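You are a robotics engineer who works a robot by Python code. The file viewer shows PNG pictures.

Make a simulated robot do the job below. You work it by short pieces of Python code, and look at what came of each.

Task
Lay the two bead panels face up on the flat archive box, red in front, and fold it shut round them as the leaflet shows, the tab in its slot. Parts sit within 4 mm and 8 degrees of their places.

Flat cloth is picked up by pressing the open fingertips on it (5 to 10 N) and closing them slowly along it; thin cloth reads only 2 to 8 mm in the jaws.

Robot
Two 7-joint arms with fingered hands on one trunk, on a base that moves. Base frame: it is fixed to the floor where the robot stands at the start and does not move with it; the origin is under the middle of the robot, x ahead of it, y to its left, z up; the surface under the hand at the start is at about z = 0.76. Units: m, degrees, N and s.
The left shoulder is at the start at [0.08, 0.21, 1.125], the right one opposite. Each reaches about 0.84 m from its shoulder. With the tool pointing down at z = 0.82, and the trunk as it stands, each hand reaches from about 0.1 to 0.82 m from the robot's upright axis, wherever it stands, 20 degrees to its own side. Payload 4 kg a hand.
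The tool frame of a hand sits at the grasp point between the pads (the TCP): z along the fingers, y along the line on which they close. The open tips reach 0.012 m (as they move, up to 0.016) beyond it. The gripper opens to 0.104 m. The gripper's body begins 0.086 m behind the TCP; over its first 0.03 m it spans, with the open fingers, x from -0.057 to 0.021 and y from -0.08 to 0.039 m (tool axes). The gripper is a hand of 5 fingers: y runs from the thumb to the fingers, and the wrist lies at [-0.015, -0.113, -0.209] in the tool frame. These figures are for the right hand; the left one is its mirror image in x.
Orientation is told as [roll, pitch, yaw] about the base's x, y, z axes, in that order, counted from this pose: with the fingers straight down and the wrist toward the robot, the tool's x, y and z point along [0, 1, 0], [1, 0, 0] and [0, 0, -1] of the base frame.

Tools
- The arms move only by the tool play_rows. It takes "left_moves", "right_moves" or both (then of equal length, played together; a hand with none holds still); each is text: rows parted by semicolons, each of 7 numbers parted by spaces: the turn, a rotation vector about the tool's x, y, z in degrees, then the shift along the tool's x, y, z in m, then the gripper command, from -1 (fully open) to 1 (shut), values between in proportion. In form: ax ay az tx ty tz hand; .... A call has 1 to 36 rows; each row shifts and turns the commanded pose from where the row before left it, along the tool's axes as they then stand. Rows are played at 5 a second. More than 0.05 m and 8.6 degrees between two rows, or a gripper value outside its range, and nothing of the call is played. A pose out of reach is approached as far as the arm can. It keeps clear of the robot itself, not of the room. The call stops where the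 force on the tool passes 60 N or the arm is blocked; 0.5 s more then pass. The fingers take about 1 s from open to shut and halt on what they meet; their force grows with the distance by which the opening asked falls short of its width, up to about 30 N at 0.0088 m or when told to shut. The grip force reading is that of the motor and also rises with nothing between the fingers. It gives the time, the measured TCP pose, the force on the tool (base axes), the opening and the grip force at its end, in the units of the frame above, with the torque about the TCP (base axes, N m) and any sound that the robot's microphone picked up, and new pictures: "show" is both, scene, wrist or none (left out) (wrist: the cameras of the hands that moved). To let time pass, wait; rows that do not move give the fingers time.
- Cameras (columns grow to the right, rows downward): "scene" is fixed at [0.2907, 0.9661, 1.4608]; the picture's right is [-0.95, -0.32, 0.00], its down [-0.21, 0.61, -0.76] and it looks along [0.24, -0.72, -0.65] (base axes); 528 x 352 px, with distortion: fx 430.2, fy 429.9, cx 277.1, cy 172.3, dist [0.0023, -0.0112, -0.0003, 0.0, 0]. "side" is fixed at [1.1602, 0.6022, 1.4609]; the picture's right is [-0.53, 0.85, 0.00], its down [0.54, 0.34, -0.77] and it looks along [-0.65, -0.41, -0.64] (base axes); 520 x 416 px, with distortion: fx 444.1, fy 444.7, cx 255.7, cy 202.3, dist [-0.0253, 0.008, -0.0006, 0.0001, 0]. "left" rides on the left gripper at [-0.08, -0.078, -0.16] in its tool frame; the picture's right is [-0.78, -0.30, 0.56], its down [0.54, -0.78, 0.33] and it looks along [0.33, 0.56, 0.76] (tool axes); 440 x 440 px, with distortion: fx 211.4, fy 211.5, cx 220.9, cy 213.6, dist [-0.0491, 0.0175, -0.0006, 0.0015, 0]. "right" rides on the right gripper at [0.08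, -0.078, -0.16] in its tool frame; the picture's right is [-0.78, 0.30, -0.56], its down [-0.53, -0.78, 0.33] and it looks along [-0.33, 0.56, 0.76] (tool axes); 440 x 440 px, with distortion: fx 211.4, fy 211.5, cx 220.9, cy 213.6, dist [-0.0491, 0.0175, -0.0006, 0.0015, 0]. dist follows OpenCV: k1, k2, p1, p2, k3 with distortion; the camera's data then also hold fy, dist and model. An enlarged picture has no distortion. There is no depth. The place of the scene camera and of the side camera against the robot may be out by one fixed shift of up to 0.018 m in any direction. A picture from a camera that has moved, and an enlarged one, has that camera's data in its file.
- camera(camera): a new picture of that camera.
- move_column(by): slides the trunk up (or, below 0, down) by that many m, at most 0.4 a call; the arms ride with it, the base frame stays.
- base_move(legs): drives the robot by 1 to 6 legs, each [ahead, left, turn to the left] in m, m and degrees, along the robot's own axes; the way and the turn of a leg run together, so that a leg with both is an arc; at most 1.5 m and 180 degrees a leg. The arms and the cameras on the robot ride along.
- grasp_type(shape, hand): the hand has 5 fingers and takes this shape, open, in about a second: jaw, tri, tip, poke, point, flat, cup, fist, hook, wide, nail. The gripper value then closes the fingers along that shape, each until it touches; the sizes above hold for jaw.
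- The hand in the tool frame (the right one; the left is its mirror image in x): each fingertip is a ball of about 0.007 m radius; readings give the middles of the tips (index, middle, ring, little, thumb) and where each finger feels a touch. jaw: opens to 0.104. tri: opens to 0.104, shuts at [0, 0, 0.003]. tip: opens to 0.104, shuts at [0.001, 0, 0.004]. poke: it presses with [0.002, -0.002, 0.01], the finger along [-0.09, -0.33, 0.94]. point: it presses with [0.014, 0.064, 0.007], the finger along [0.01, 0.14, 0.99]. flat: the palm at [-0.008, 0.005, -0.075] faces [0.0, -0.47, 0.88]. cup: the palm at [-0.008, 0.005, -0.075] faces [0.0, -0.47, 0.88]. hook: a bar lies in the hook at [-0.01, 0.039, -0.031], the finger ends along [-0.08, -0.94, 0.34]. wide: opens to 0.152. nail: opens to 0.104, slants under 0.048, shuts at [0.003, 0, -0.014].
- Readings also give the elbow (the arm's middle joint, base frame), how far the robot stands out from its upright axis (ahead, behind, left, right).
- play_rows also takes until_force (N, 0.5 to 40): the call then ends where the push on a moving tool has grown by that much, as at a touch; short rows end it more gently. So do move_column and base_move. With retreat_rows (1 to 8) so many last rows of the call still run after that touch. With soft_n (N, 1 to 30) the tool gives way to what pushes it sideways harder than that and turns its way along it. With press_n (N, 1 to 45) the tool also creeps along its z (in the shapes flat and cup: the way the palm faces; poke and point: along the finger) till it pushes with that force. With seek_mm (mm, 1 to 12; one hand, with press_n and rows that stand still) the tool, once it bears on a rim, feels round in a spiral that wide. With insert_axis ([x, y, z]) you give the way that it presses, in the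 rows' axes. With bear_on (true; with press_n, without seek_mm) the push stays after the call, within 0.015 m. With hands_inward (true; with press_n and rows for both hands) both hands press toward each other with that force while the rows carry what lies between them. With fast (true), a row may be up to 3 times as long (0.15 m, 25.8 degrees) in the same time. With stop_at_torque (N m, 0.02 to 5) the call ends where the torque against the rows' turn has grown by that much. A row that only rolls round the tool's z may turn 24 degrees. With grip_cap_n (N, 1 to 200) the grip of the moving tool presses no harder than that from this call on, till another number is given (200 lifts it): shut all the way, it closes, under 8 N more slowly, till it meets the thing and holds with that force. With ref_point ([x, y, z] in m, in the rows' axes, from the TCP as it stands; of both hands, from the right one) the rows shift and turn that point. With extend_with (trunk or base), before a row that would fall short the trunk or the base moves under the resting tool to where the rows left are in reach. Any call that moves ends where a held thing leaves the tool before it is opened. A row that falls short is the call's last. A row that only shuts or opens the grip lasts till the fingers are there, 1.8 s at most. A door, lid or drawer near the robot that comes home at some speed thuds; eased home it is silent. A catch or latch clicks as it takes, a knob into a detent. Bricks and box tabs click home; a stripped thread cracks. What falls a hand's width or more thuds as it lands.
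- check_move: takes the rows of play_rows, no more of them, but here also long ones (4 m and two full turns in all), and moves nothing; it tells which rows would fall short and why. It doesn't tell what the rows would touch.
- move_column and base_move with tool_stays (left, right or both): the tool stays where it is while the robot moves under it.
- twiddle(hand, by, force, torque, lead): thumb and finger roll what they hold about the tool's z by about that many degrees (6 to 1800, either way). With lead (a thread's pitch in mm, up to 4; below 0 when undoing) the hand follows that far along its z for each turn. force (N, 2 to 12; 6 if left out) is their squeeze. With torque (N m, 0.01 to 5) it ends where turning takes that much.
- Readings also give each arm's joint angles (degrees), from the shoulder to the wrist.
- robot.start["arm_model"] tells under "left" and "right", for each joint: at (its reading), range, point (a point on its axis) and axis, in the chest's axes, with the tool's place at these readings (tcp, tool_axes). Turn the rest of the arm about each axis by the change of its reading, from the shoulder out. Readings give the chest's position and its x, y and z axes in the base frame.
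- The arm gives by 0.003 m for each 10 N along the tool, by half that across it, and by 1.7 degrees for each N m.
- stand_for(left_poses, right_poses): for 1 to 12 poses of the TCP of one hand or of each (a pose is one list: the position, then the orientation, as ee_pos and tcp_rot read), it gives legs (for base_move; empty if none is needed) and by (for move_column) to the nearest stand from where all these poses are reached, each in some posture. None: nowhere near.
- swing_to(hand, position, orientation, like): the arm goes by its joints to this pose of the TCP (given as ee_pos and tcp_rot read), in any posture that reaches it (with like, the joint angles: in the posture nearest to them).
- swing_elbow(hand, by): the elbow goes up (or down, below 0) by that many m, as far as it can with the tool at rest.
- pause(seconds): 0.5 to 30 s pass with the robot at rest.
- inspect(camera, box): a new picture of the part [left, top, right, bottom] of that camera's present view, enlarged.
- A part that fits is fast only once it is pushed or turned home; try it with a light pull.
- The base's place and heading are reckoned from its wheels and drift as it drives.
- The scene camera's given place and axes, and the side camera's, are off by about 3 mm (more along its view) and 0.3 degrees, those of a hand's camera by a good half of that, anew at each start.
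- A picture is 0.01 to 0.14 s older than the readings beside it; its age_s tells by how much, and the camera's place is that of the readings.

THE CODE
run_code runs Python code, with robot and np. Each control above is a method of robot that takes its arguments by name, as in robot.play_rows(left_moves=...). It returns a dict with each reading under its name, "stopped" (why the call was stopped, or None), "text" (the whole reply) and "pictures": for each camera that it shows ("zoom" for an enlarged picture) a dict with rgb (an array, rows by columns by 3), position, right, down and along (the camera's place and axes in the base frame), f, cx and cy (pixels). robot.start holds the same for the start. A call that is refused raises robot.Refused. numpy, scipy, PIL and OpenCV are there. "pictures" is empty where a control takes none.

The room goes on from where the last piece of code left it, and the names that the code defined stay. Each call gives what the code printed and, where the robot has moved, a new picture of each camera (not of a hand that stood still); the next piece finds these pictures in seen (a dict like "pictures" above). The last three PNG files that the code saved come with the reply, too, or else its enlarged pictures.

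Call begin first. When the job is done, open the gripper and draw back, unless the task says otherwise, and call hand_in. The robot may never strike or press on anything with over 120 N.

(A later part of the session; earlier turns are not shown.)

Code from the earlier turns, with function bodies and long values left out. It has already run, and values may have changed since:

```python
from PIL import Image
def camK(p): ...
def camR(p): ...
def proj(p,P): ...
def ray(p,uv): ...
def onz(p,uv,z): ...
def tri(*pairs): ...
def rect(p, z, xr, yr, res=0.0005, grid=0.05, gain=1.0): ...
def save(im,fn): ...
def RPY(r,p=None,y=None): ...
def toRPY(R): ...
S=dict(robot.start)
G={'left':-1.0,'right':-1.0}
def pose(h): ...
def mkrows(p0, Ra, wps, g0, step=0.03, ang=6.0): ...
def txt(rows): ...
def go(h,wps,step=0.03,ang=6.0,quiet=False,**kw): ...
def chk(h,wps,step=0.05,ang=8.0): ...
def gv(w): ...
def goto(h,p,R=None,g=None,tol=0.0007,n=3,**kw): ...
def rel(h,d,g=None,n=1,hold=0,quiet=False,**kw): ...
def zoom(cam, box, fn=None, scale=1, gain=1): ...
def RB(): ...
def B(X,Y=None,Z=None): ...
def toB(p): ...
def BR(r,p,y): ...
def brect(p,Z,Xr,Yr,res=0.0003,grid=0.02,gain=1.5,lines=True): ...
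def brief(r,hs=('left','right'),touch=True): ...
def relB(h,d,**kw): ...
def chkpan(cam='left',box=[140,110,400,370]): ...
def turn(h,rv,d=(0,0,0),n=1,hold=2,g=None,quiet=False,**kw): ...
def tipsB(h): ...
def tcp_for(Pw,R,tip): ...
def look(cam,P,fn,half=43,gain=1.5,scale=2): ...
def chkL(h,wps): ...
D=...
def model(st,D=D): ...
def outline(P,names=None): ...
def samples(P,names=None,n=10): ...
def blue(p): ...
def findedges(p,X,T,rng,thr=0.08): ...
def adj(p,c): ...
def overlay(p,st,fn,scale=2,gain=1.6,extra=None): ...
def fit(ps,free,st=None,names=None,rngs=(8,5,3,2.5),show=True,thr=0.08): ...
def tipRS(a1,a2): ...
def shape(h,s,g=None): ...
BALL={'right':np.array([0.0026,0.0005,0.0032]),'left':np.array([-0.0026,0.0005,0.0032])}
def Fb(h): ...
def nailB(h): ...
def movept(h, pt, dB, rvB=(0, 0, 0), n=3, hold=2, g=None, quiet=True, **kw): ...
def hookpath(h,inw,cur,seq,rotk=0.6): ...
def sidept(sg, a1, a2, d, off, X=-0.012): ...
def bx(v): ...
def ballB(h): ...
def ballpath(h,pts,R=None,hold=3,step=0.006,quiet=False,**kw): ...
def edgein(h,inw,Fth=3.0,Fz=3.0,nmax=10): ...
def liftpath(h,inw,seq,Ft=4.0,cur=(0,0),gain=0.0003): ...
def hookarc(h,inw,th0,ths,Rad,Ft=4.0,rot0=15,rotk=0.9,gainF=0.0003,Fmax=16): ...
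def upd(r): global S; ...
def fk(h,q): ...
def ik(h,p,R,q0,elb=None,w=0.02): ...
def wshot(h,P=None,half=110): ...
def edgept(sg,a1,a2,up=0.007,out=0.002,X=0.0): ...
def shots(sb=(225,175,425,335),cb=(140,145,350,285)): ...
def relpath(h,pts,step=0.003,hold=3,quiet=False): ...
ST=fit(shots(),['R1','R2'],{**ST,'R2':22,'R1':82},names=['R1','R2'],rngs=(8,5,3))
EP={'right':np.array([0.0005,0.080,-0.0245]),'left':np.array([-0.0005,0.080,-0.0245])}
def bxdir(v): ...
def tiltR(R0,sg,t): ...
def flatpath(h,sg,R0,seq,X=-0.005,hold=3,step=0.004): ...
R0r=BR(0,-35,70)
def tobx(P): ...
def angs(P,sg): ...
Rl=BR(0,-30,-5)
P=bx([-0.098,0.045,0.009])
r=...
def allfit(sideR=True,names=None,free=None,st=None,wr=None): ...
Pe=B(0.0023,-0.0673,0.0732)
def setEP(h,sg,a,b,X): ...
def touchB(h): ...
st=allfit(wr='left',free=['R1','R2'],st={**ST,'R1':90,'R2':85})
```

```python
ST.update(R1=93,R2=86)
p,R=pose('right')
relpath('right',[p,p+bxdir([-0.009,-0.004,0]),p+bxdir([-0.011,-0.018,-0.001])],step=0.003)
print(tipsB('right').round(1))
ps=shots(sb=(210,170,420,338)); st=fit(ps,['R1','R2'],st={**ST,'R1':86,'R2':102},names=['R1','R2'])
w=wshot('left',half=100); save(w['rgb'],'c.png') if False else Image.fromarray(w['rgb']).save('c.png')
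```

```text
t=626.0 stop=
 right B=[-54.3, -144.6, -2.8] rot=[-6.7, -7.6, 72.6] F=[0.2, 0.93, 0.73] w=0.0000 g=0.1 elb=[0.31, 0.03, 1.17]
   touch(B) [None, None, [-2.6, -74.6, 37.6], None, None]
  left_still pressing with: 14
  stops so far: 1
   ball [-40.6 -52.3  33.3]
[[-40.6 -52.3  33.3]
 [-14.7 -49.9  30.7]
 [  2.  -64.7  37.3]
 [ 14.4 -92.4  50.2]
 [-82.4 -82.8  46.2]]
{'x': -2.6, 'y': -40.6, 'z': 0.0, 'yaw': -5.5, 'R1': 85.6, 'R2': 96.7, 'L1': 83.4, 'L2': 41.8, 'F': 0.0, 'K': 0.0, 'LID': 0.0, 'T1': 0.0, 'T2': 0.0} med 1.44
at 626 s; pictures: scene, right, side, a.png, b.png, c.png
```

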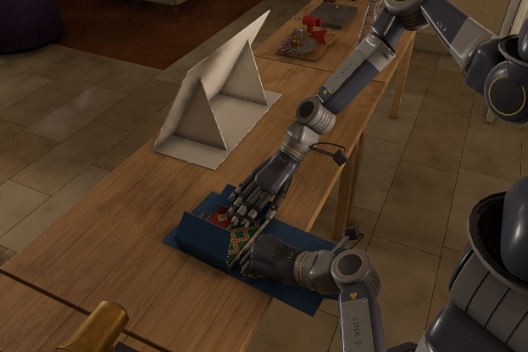

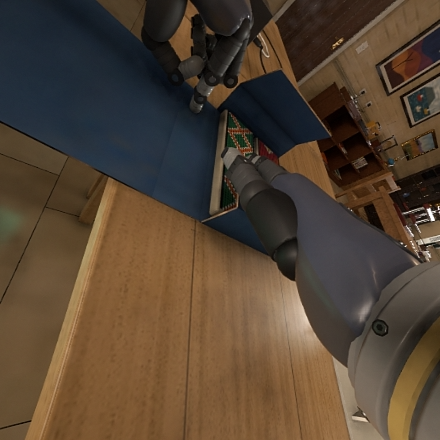

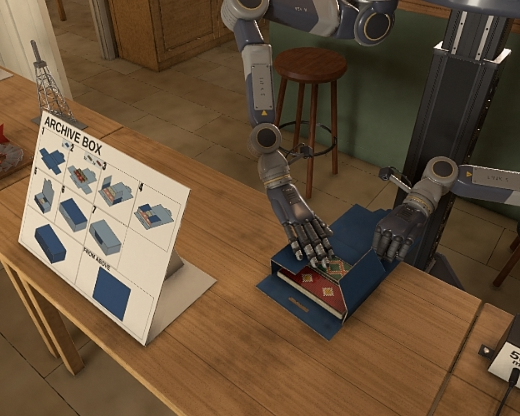

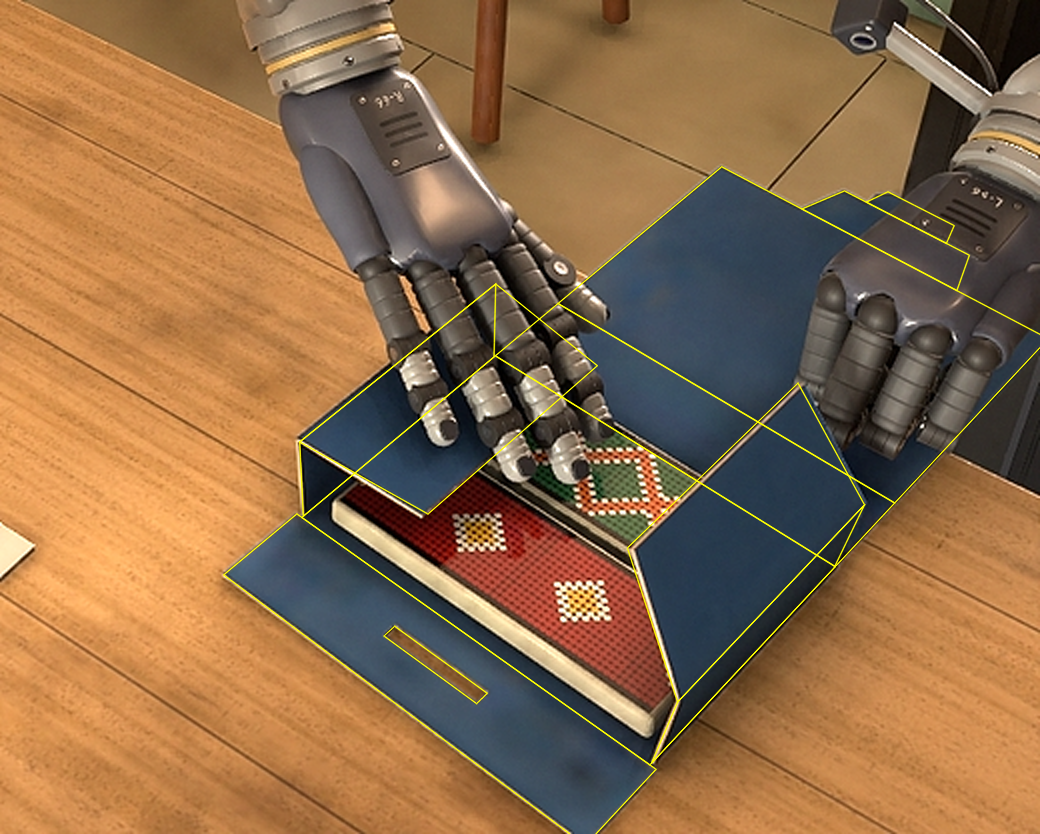

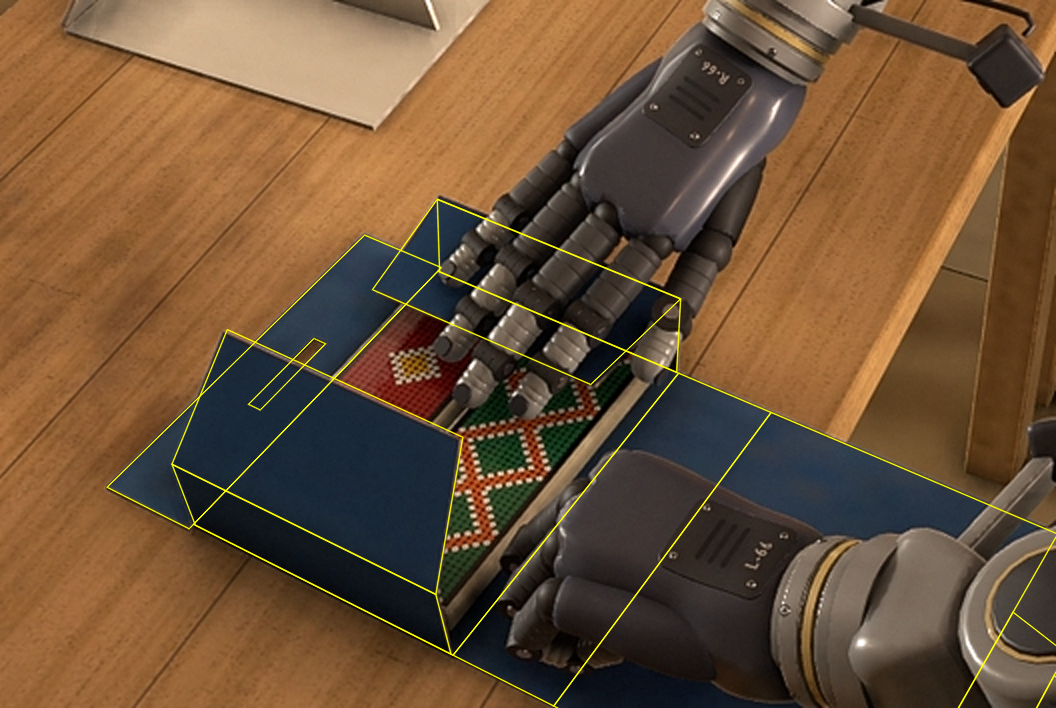

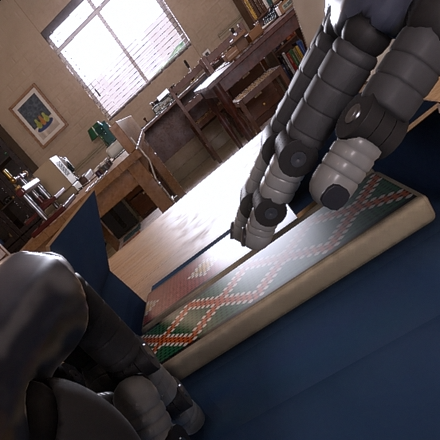

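```python
p,R=pose('right')
relpath('right',[p,p+bxdir([0,-0.009,-0.006])],step=0.002)
print(tipsB('right').round(1))
ps=shots(sb=(210,170,420,338)); st=fit(ps,['R1','R2'],st={**ST,'R1':82,'R2':111},names=['R1','R2'])
```

```text
t=628.1 stop=
 right B=[-57.0, -153.0, -7.7] rot=[-6.7, -7.5, 72.4] F=[0.94, 0.91, 0.79] w=0.0960 g=0.0 elb=[0.3, 0.03, 1.16]
   touch(B) [None, None, [-2.9, -80.1, 30.9], None, None]
  left_still pressing with: 14
  stops so far: 1
   ball [-42.2 -61.1  26.5]
[[ -42.2  -61.1   26.5]
 [ -17.3  -58.3   25.7]
 [  -0.9  -73.7   31.3]
 [  11.8 -100.9   45.2]
 [ -85.1  -91.1   41.2]]
{'x': -2.6, 'y': -40.6, 'z': 0.0, 'yaw': -5.5, 'R1': 77.0, 'R2': 115.7, 'L1': 83.4, 'L2': 41.8, 'F': 0.0, 'K': 0.0, 'LID': 0.0, 'T1': 0.0, 'T2': 0.0} med 1.03
at 628 s; pictures: scene, right, side, a.png, b.png
```

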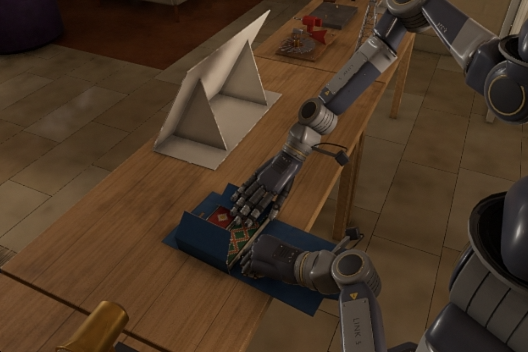

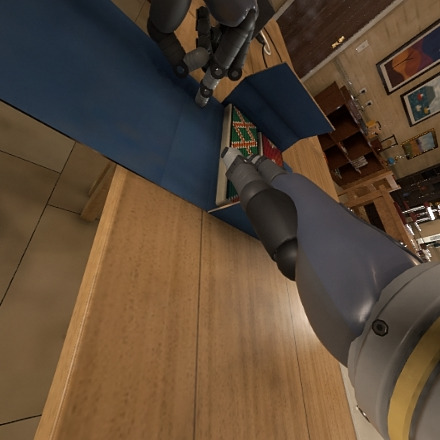

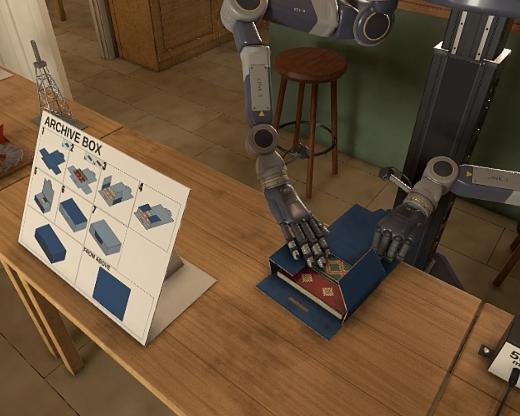

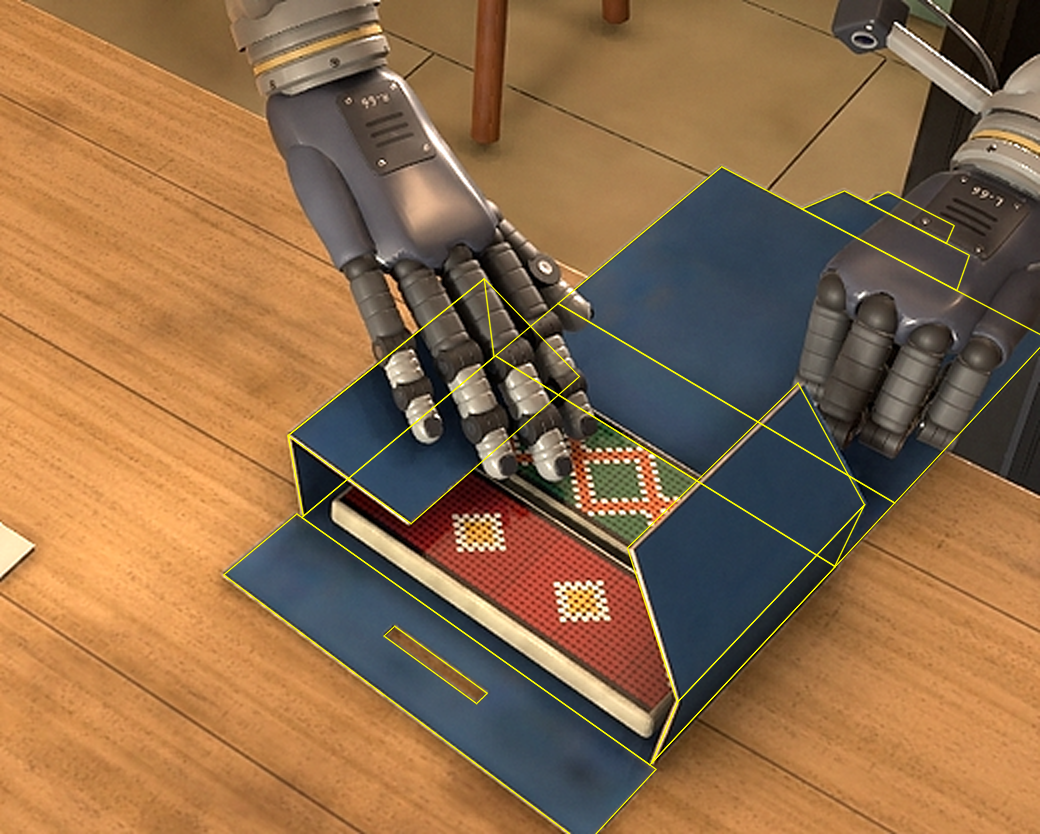

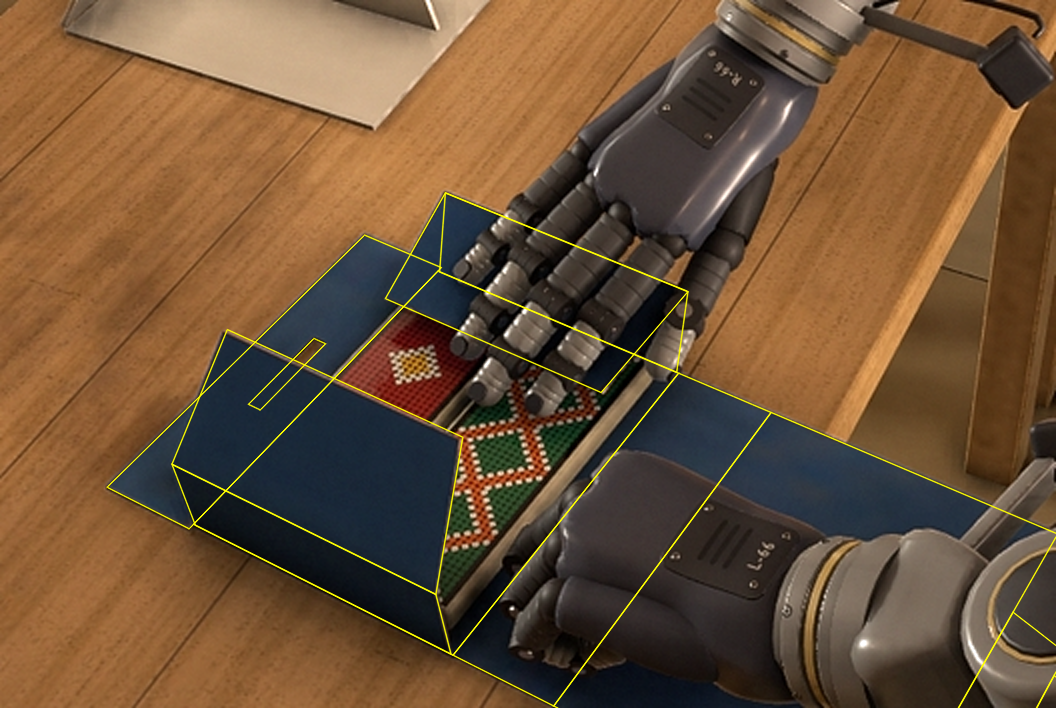

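```python
upd(robot.pause(seconds=5))
p,R=pose('right')
relpath('right',[p,p+bxdir([0,0.008,0.012]),p+bxdir([0,0.008,0.04]),p+bxdir([0,-0.02,0.07])],step=0.006)
ps=shots(sb=(210,170,420,338)); st=fit(ps,['R1','R2'],st={**ST,'R1':86,'R2':88},names=['R1','R2']); ST.update(st)
```

```text
t=638.1 stop=
 right B=[-58.5, -173.6, 61.2] rot=[-6.6, -7.6, 72.4] F=[-0.22, -0.21, -0.24] w=0.0961 g=0.1 elb=[0.24, -0.03, 1.14]
  left_still pressing with: 14
  stops so far: 1
   ball [-44.9 -80.9  96.8]
{'x': -2.6, 'y': -40.6, 'z': 0.0, 'yaw': -5.5, 'R1': 87.0, 'R2': 82.9, 'L1': 83.4, 'L2': 41.8, 'F': 0.0, 'K': 0.0, 'LID': 0.0, 'T1': 0.0, 'T2': 0.0} med 0.89
at 638 s; pictures: scene, right, side, a.png, b.png
```

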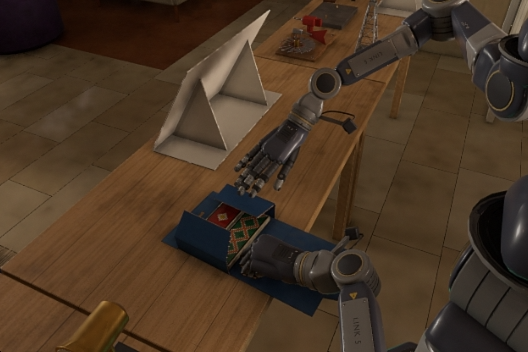

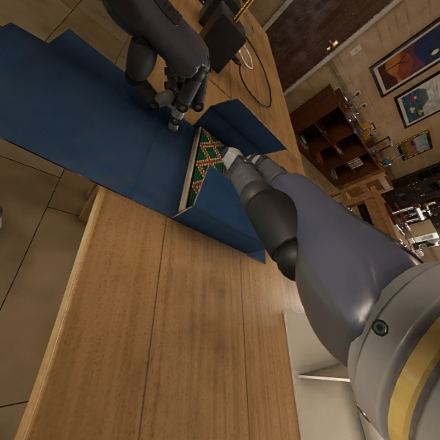

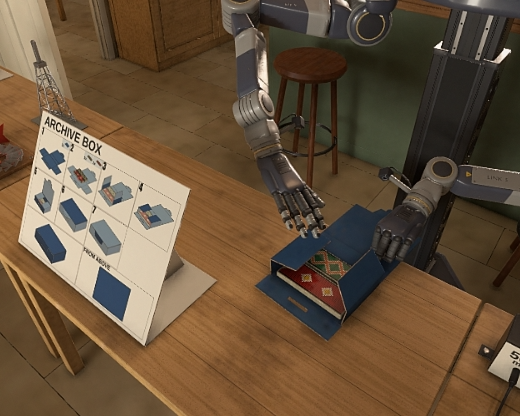

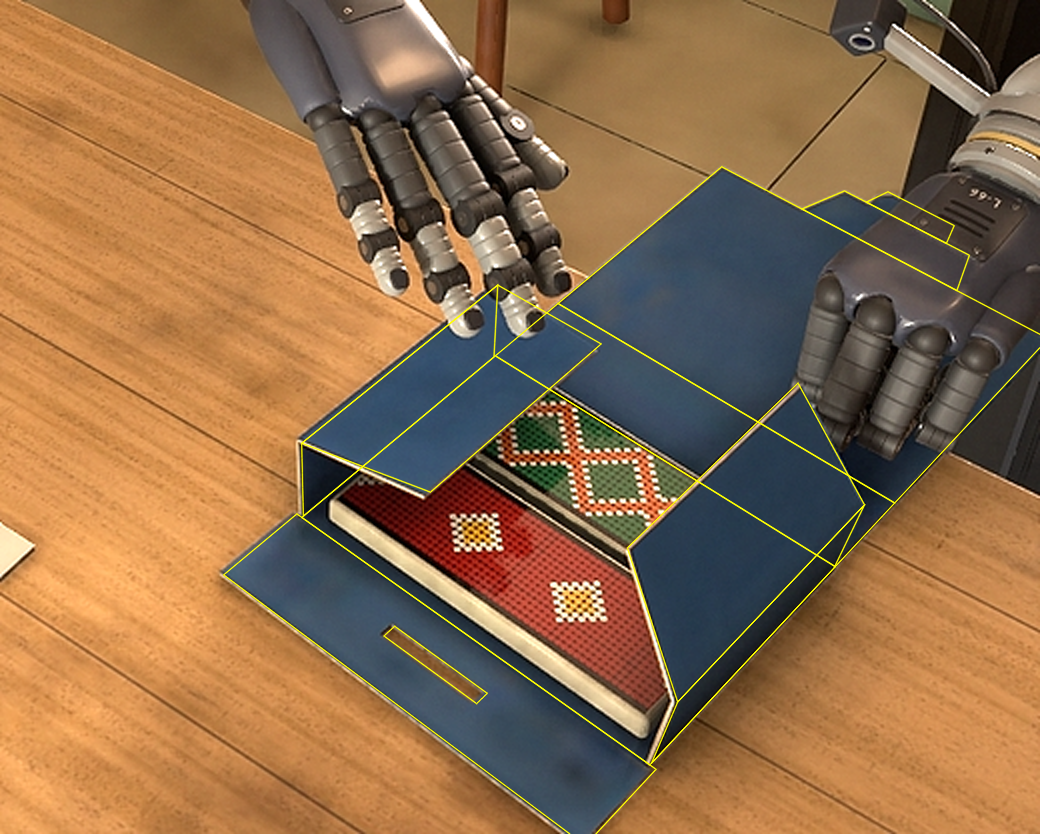

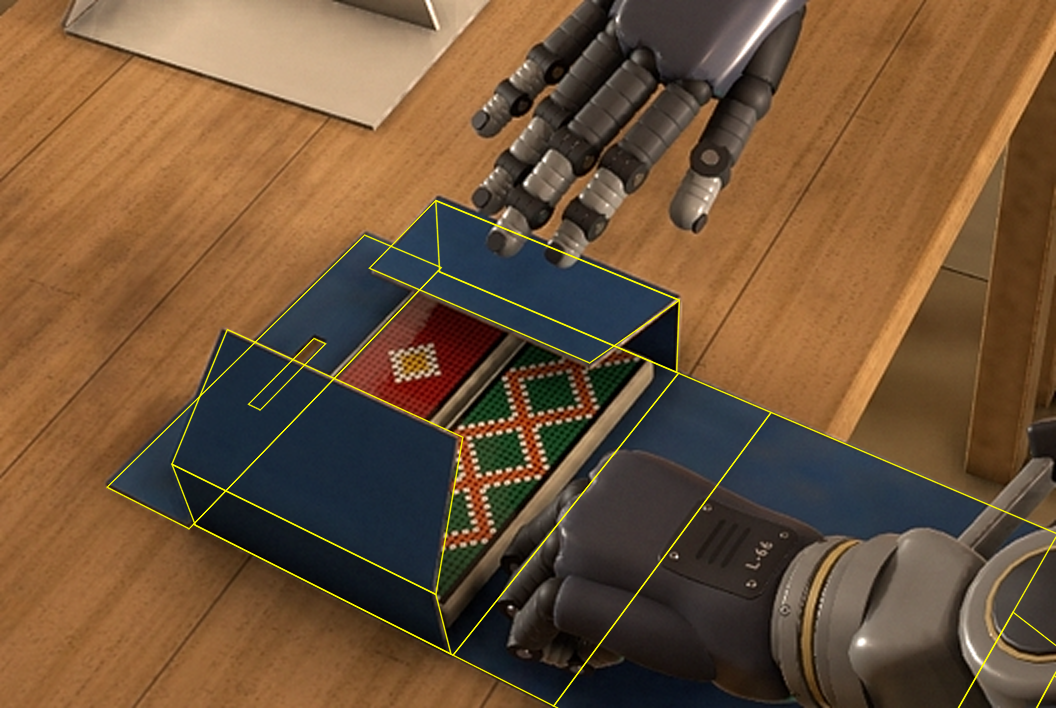

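```python
p,R=pose('left')
go('left',[(p+[0,0,0.02],R,None),(B(-0.135,0.05,0.10),R,None),(B(-0.11,0.13,0.15),R,None)],step=0.02)
p,R=pose('right')
go('right',[(p+[0,0,0.06],R,None)],quiet=True)
shape('right','poke',1)
Rr=BR(0,-30,0)
wps=[(B(-0.12,-0.15,0.13),BR(0,-25,30),None),(B(-0.135,-0.09,0.09),Rr,None)]
chk('right',wps)
```

```text
t=640.9 stop=
 left B=[-107.9, 127.4, 142.6] rot=[0.0, -29.9, -4.9] F=[0.47, 0.35, 0.4] w=0.0001 g=0.1 elb=[0.2, 0.91, 0.96]
  stops so far: 1
right hand would fall short: row 8, 9, 10 (row 8: joint 5 at its end (1 is at the shoulder); short by 0.02 m and 8.0 degrees; another posture of the arm reaches the last pose; with extend_with the robot looks for a place from which the rows are in reach)
right fingertips at the last pose, as now bent (base frame): [[0.452, 0.365, 0.848], [0.423, 0.356, 0.889], [0.415, 0.341, 0.894], [0.409, 0.329, 0.9], [0.427, 0.37, 0.884]]
at 643 s; pictures: scene, right, left, side
```

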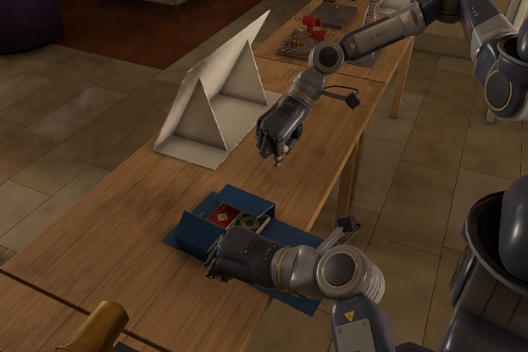

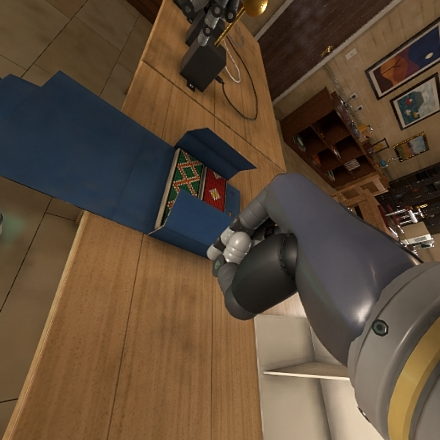

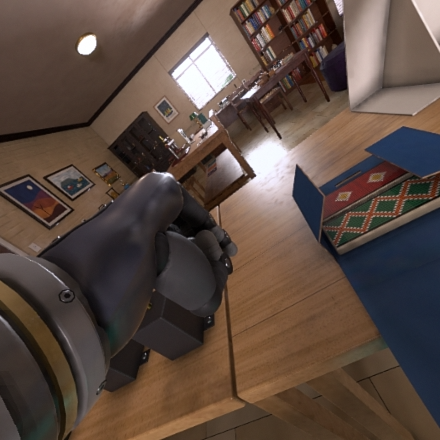

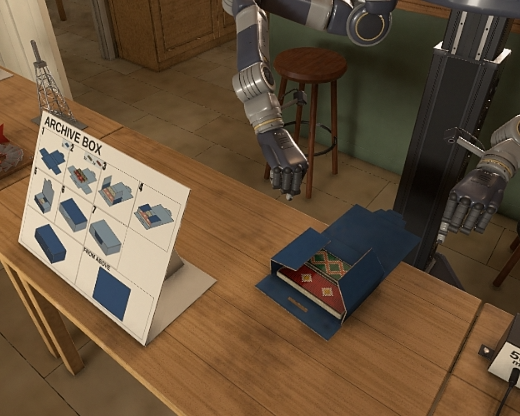

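```python
print(S['right_joint angles'],S['left_joint angles'])
for yaw in (40,30):
    Rr=BR(0,-25,yaw); P=bx([-0.098,-0.05,0.009])
    chk('right',[(B(-0.12,-0.15,0.13),Rr,None),(tcp_for(P+[0,0,0.06],Rr,BALL['right']),Rr,None),(tcp_for(P,Rr,BALL['right']),Rr,None)])
R0l=BR(0,-35,-70+2*ST['yaw'])
EP['left']=np.array([0.004,0.076,-0.036])
wp=[]
for a,b,t,up in [(83,42,20,0.05),(83,42,20,0.0),(88,88,28,0)]:
    R=tiltR(R0l,1,t); wp.append((tcp_for(sidept(1,a,b,D['sf'],0.001,-0.026)+[0,0,up],R,EP['left']),R,None))
    print(toB(wp[-1][0]).round(3),'wrist',toB(wp[-1][0]+R@np.array([0.015,-0.113,-0.209])).round(3),'cam',toB(wp[-1][0]+R@np.array([-0.08,-0.078,-0.16])).round(3))
chk('left',wp)
```

```text
[54.0, 99.0, -108.1, 96.8, -49.6, 33.5, 123.2] [80.2, 54.9, -113.1, 137.0, -7.2, -64.7, 63.7]
every row is in reach
right fingertips at the last pose, as now bent (base frame): [[0.481, 0.368, 0.769], [0.467, 0.344, 0.813], [0.471, 0.327, 0.819], [0.475, 0.315, 0.825], [0.461, 0.358, 0.807]]
every row is in reach
right fingertips at the last pose, as now bent (base frame): [[0.481, 0.368, 0.769], [0.463, 0.347, 0.813], [0.464, 0.33, 0.819], [0.465, 0.317, 0.825], [0.459, 0.362, 0.807]]
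[-0.031  0.084  0.09 ] wrist [-0.055  0.247  0.261] cam [-0.138  0.188  0.215]
[-0.031  0.084  0.04 ] wrist [-0.055  0.247  0.211] cam [-0.138  0.188  0.165]
[-0.033  0.06   0.004] wrist [-0.059  0.198  0.196] cam [-0.142  0.146  0.141]
every row is in reach
left fingertips at the last pose, as now bent (base frame): [[0.565, 0.503, 0.762], [0.57, 0.513, 0.812], [0.586, 0.519, 0.821], [0.597, 0.522, 0.829], [0.557, 0.513, 0.804]]
at 643 s; pictures: scene, side
```

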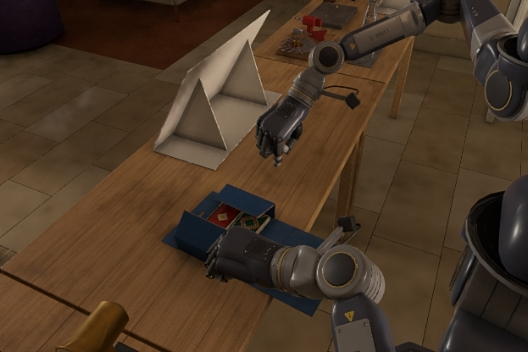

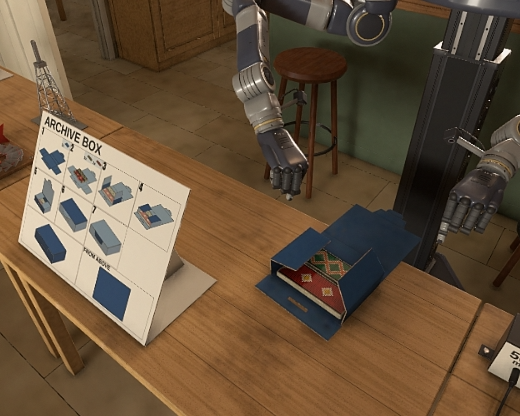

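```python
def pin(h,P,R,F=14,via=()):
    ballpath(h,list(via)+[P+[0,0,0.06],P+[0,0,0.012]],R,step=0.02,quiet=True)
    relB(h,[0,0,-0.014],n=7,hold=0,until_force=3,quiet=True)
    r=upd(robot.play_rows(**{h+'_moves':txt([[0]*6+[G[h]]]*8)},press_n=F,bear_on=True,insert_axis=list(pose(h)[1].T@np.array([0,0,-1.]))))
    brief(r,(h,)); print(ballB(h).round(1))
Rr=BR(0,-25,25)
go('right',[(B(-0.13,-0.15,0.13),Rr,None)])
pin('right',bx([-0.100,-0.055,0.009]),Rr,16)
shape('left','flat')
R0l=BR(0,-35,-73)
R=tiltR(R0l,1,25); pt=tcp_for(sidept(1,83.4,41.8,D['sf'],0.001,-0.024)+[0,0,0.035],R,EP['left'])
print(toB(pt).round(3),'wrist',toB(pt+R@np.array([0.015,-0.113,-0.209])).round(3))
go('left',[(B(-0.09,0.10,0.14),BR(0,-18,-35),None),(pt+[0,0,0.03],R,None),(pt,R,None)])
print(tipsB('left').round(1), toB(sidept(1,83.4,41.8,D['sf'],0.001,-0.024)))
```

```text
t=648.0 stop=
 right B=[-129.5, -150.8, 129.9] rot=[-0.2, -25.0, 25.1] F=[-0.57, 0.64, -0.5] w=0.0000 g=0.0 elb=[0.06, 0.29, 0.83]
  stops so far: 1
!! right hand out of reach, approached as far as the arm can row 4 (row 4: joint 5 at its end (1 is at the shoulder); short by 0.019 m and 1.0 degrees)
t=653.3 stop=
 right B=[-115.5, -114.7, 35.2] rot=[0.4, -25.5, 25.4] F=[0.03, -0.05, 0.18] w=0.0000 g=0.0 elb=[0.01, 0.32, 0.84]
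  right_still pressing with: 16
  stops so far: 1
[-115.4 -111.4   32.7]
[-0.034  0.086  0.079] wrist [-0.088  0.23   0.261]
t=658.5 stop=
 left B=[-33.1, 87.0, 78.9] rot=[9.4, -11.7, -77.2] F=[-0.92, 0.11, 0.1] w=0.0001 g=0.0 elb=[0.3, 0.87, 0.98]
  right_still pressing with: 16
  stops so far: 1
[[-27.6  -2.1 117.2]
 [ -4.3  -9.2 120.4]
 [ 14.4   6.2 127.5]
 [ 28.2  35.2 138.3]
 [-68.7  30.7 129. ]] [-0.02093081  0.01997136  0.0948004 ]
at 658 s; pictures: scene, right, left, side
```

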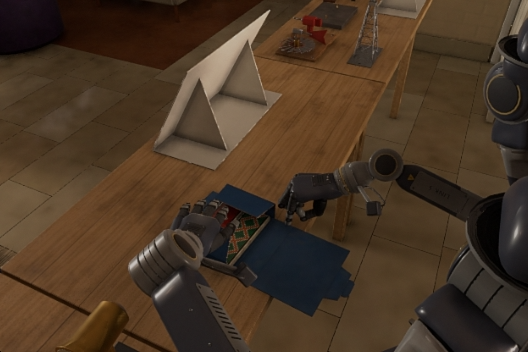

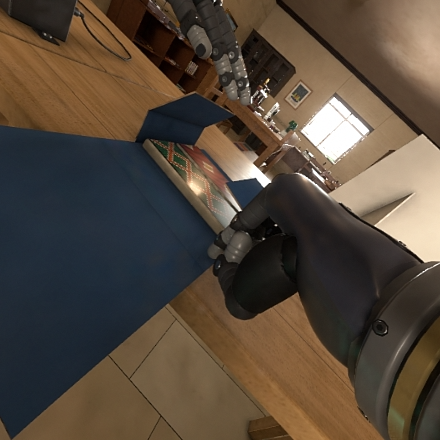

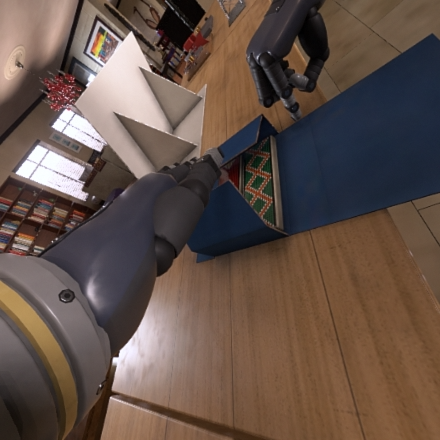

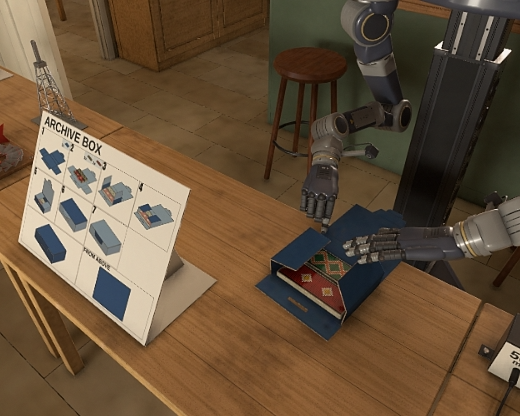

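```python
print(S['right_joint angles'])
relB('right',[-0.005,-0.01,0.04],quiet=True)
r=upd(robot.swing_elbow(hand='right',by=0.12)); brief(r,('right',)); print(S['right_joint angles'])
print(r['text'][:400])
```

```text
[41.5, -21.3, -40.0, 117.5, -154.7, 49.4, 136.1]
t=661.0 stop=
 right B=[-119.3, -122.5, 60.3] rot=[0.1, -25.5, 25.6] F=[-0.2, -0.02, 0.1] w=0.0000 g=0.0 elb=[0.11, 0.49, 0.96]
  stops so far: 1
[90.0, -55.2, -57.8, 124.3, -162.0, 73.1, 96.6]
t: 661.0
left_ee_pos: [0.5702, 0.5288, 0.839]
left_tcp_rot: [9.4, -11.7, -83.0]
left_wrist_force: [0.0, 1.0, 0.7]
left_moment: [0.03, -0.01, 0.02]
left_width: 0.0001
left_grasp_force: 0.0
left_shape: flat
left_fingertips: [[-0.0112, 0.0947, -0.0221], [0.0099, 0.1066, -0.0189], [0.0327, 0.0974, -0.0244], [0.055, 0.0749, -0.0367], [-0.0401, 0.0562, -0.0467]]
left_joint angles: [55.9, 62.1, -82.5, 90
at 661 s; pictures: scene, right, side
```

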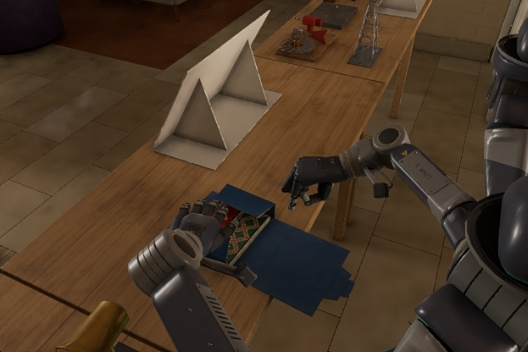

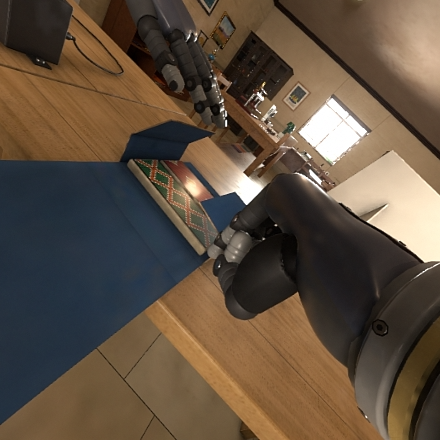

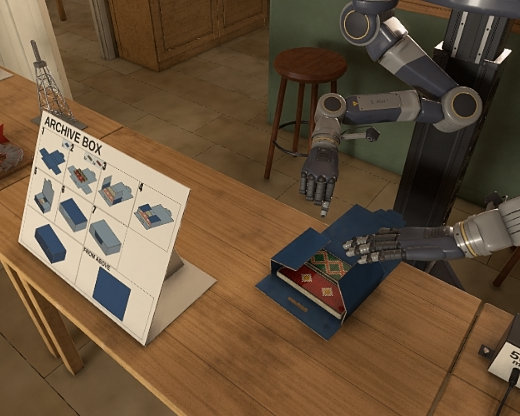

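```python
r=upd(robot.swing_elbow(hand='right',by=-0.12)); brief(r,('right',)); print(S['right_joint angles'])
print([j['range'] for j in robot.start['arm_model']['right']['joints']] if 'joints' in robot.start['arm_model']['right'] else robot.start['arm_model']['right'])
```

```text
t=662.9 stop=
 right B=[-119.4, -122.7, 60.6] rot=[0.5, -25.4, 25.4] F=[-0.15, 0.49, 0.9] w=0.0000 g=0.1 elb=[0.02, 0.32, 0.84]
  stops so far: 1
[46.6, -19.6, -45.0, 124.4, -157.8, 57.9, 140.9]
{'at': [-41.76, 55.44, 14.01, 99.66, -32.59, -115.27, 5.77], 'range': [[-107.0, 107.0], [-66.0, 124.0], [-147.0, 147.0], [2.0, 147.0], [-164.0, 164.0], [-115.0, 115.0], [-172.0, 172.0]], 'point': [[0.077, -0.2116, 0.07], [0.0772, -0.2115, 0.0], [0.1326, -0.1621, -0.0509], [0.2505, -0.0505, -0.1855], [0.2805, -0.0533, -0.0922], [0.374, -0.0349, 0.0882], [0.4163, -0.0348, 0.0324]], 'axis': [[0.0025, 0.0014, -1.0], [0.666, -0.7459, 0.0006], [0.6157, 0.5492, -0.565], [0.5443, -0.8149, -0.1991], [0.4584, 0.0902, 0.8842], [0.0802, -0.995, 0.0599], [0.6048, 0.0008, -0.7964]], 'slides': [False, False, False, False, False, False, False], 'tcp': [0.4882, -0.0197, -0.1206], 'tool_axes': [[-0.0001, 1.0, 0.0009], [1.0, 0.0001, 0.0037], [0.0037, 0.0009, -1.0]]}
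at 663 s; pictures: scene, side
```

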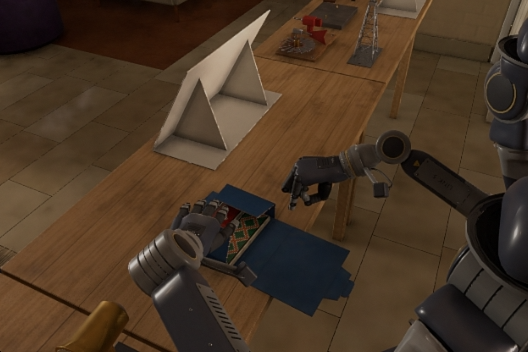

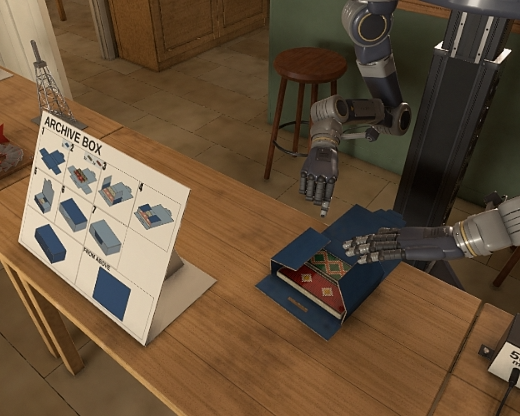

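```python
Rr=BR(0,-25,20); Pp=tcp_for(bx([-0.100,-0.055,0.009]),Rr,BALL['right'])
Ph=B(-0.14,-0.24,0.17)
q0=np.array(S['right_joint angles'])
for P in (Pp,Ph):
    for qs in ([80,55,-113,137,-7,-65,64],[54,99,-108,97,-50,33,123],list(q0)):
        for elb in ([0.12,0.02,0.92],[0.2,0.0,1.1]):
            q,e,a,pts=ik('right',P,Rr,qs,np.array(elb),0.01); print(q.round(0),round(e,4),round(a,1),pts[3].round(2))
    print()
```

```text
[  65.   42. -123.  114.  -19.  -50.   65.] 0.0 0.0 [0.15 0.04 0.9 ]
[  41.   69. -131.  114.  -19.  -61.  103.] 0.0 0.0 [0.28 0.02 1.02]
[  65.   42. -123.  114.  -19.  -50.   65.] 0.0 0.0 [0.15 0.04 0.9 ]
[  41.   69. -131.  114.  -19.  -61.  103.] 0.0 0.0 [0.28 0.02 1.02]
[  72.  -46.  -57.  114. -162.   48.  112.] 0.0002 0.1 [0.04 0.46 0.92]
[  73.  -46.  -57.  114. -162.   48.  112.] 0.0001 0.0 [0.04 0.46 0.92]

[ 98.  47. -91. 137.  47. -59.  10.] 0.0 0.0 [0.02 0.04 0.91]
[  90.   96. -109.  137.   18.  -27.   73.] 0.0 0.0 [ 0.05 -0.05  1.16]
[ 98.  47. -91. 137.  47. -59.  10.] 0.0 0.0 [0.02 0.04 0.91]
[  90.   96. -109.  137.   18.  -27.   73.] 0.0 0.0 [ 0.05 -0.05  1.16]
[  93.   21.  -76.  137. -136.   77.  170.] 0.0 0.0 [0.06 0.15 0.84]
[  93.   21.  -76.  137. -136.   77.  170.] 0.0 0.0 [0.06 0.15 0.84]
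at 663 s; pictures: none, as the robot has not moved
```

```python
Pa=B(-0.10,-0.20,0.16)
qa,e,a,pts=ik('right',Pa,Rr,q0); print(qa.round(0),e,pts[3].round(2))
qb,e,a,pts=ik('right',Pa,Rr,[65,42,-123,114,-19,-50,65],np.array([0.12,0.0,0.95]),0.01); print(qb.round(0),e,pts[3].round(2))
for t in np.linspace(0,1,9):
    p,R,pts=fk('right',qa+(qb-qa)*t); print(toB(p).round(3),'cam',toB(p+R@np.array([0.08,-0.078,-0.16])).round(2),'elb',pts[3].round(2))
chk('right',[(Pa,Rr,None)])
```

```text
[  45.   11.  -39.  132. -152.   79.  167.] 2.17881787383748e-06 [0.11 0.2  0.82]
[ 80.  55. -93. 132.  32. -55.  31.] 4.226538246709258e-06 [ 0.09 -0.01  0.95]
[-0.1  -0.2   0.16] cam [-0.26 -0.17  0.27] elb [0.11 0.2  0.82]
[-0.094 -0.13   0.251] cam [-0.28 -0.17  0.29] elb [0.12 0.18 0.83]
[-0.119 -0.088  0.341] cam [-0.3  -0.16  0.3 ] elb [0.13 0.15 0.84]
[-0.146 -0.084  0.414] cam [-0.3  -0.16  0.32] elb [0.14 0.12 0.85]
[-0.144 -0.109  0.457] cam [-0.3  -0.16  0.35] elb [0.14 0.09 0.86]
[-0.11  -0.141  0.454] cam [-0.28 -0.16  0.36] elb [0.13 0.06 0.88]
[-0.066 -0.166  0.393] cam [-0.26 -0.16  0.36] elb [0.12 0.04 0.9 ]
[-0.052 -0.183  0.284] cam [-0.24 -0.16  0.32] elb [0.11 0.01 0.92]
[-0.1  -0.2   0.16] cam [-0.26 -0.17  0.27] elb [ 0.09 -0.01  0.95]
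every row is in reach
right fingertips at the last pose, as now bent (base frame): [[0.474, 0.252, 0.917], [0.451, 0.234, 0.961], [0.449, 0.217, 0.967], [0.449, 0.205, 0.973], [0.451, 0.249, 0.955]]
at 663 s; pictures: scene, side
```

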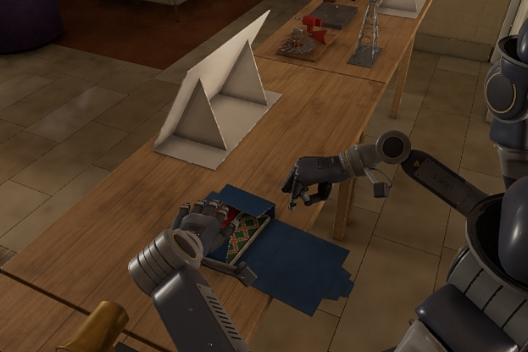

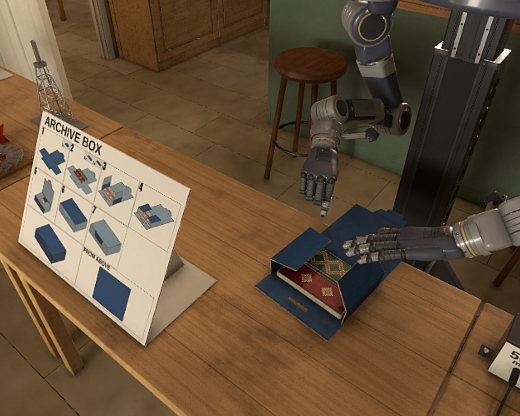

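```python
go('right',[(B(-0.115,-0.15,0.10),Rr,None),(Pa,Rr,None)]); print(S['right_joint angles'])
try:
    r=upd(robot.swing_to(hand='right',position=list(map(float,Pa+[0,0,0.05])),orientation=list(map(float,toRPY(Rr))),like=[float(v) for v in qb])); brief(r,('right',)); print(S['right_joint angles'])
except robot.Refused as e: print('refused',e)
```

```text
t=664.3 stop=
 right B=[-102.8, -200.2, 160.9] rot=[-0.1, -24.9, 20.0] F=[0.48, -0.75, 0.2] w=0.0000 g=0.1 elb=[0.11, 0.19, 0.82]
  stops so far: 1
[53.6, 11.2, -47.6, 132.7, -151.7, 79.1, 168.5]
t=669.2 stop=
 right B=[-101.3, -201.0, 209.8] rot=[-0.1, -25.0, 19.8] F=[-0.3, -0.03, 0.3] w=0.0000 g=0.1 elb=[0.12, -0.02, 0.97]
  stops so far: 1
[73.4, 60.6, -79.1, 133.9, 41.6, -63.8, 32.8]
at 669 s; pictures: scene, right, side
```

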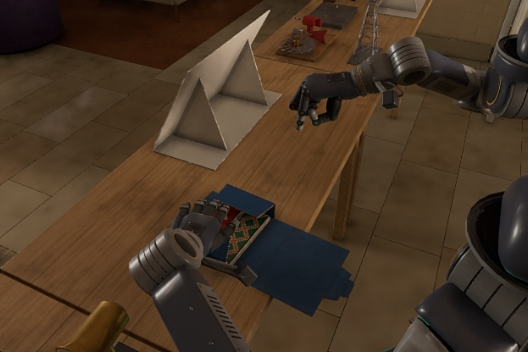

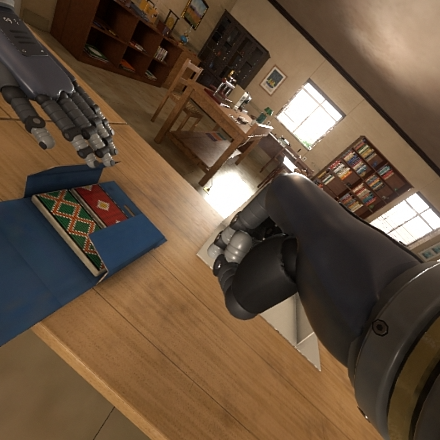

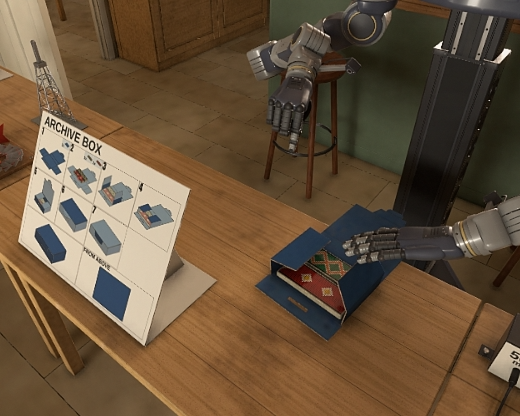

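```python
pin('right',bx([-0.100,-0.055,0.009]),Rr,16)
print(S['right_joint angles'])
if Fb('right')[2]>8:
    flatpath('left',1,R0l,[(83.4,41.8,25,0.008)],X=-0.024)
    flatpath('left',1,R0l,[(83.4,41.8,25,0.0),(84,48,25,0)],X=-0.024)
    print(tipsB('left').round(1))
    st=allfit(free=['L1','L2'],wr='right'); ST.update(st)
```

```text
t=676.3 stop=
 right B=[-109.4, -86.5, 10.4] rot=[0.2, -25.7, 20.4] F=[-0.85, -1.82, 14.01] w=0.0000 g=0.1 elb=[0.1, 0.07, 0.87]
   touch(B) [[-103.1, -79.3, 3.0], None, None, None, None]
  right_still pressing with: 16
  stops so far: 1
[-107.3  -83.7    7.9]
[77.3, 31.8, -125.8, 113.9, -19.0, -44.7, 51.7]
t=679.0 stop=
 left B=[-33.8, 85.1, 51.0] rot=[9.5, -11.6, -77.0] F=[0.11, 0.13, -0.11] w=0.0001 g=0.1 elb=[0.3, 0.87, 0.96]
  right_still pressing with: 16
  stops so far: 1
t=681.4 stop=
 left B=[-34.6, 80.5, 40.1] rot=[9.5, -11.3, -76.6] F=[-0.09, -0.41, 0.93] w=0.0960 g=0.1 elb=[0.3, 0.86, 0.96]
   touch(B) [None, None, [10.0, 10.6, 89.5], None, None]
  right_still pressing with: 16
  stops so far: 1
[[-29.4 -10.5  80.4]
 [ -4.8 -15.7  80.9]
 [ 12.9  -0.3  89.7]
 [ 27.3  28.9  99.2]
 [-69.6  23.5  89.8]]
{'x': -1.5, 'y': -41.2, 'z': 0.0, 'yaw': -5.9, 'R1': 87.0, 'R2': 82.9, 'L1': 83.4, 'L2': 41.8, 'F': 0.0, 'K': 0.0, 'LID': 0.0, 'T1': 0.0, 'T2': 0.0} med 0.37
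{'x': -1.5, 'y': -41.2, 'z': 0.0, 'yaw': -5.9, 'R1': 87.0, 'R2': 82.9, 'L1': 82.5, 'L2': 46.0, 'F': 0.0, 'K': 0.0, 'LID': 0.0, 'T1': 0.0, 'T2': 0.0} med 0.93
at 682 s; pictures: scene, right, left, side, a.png, b.png, c.png
```

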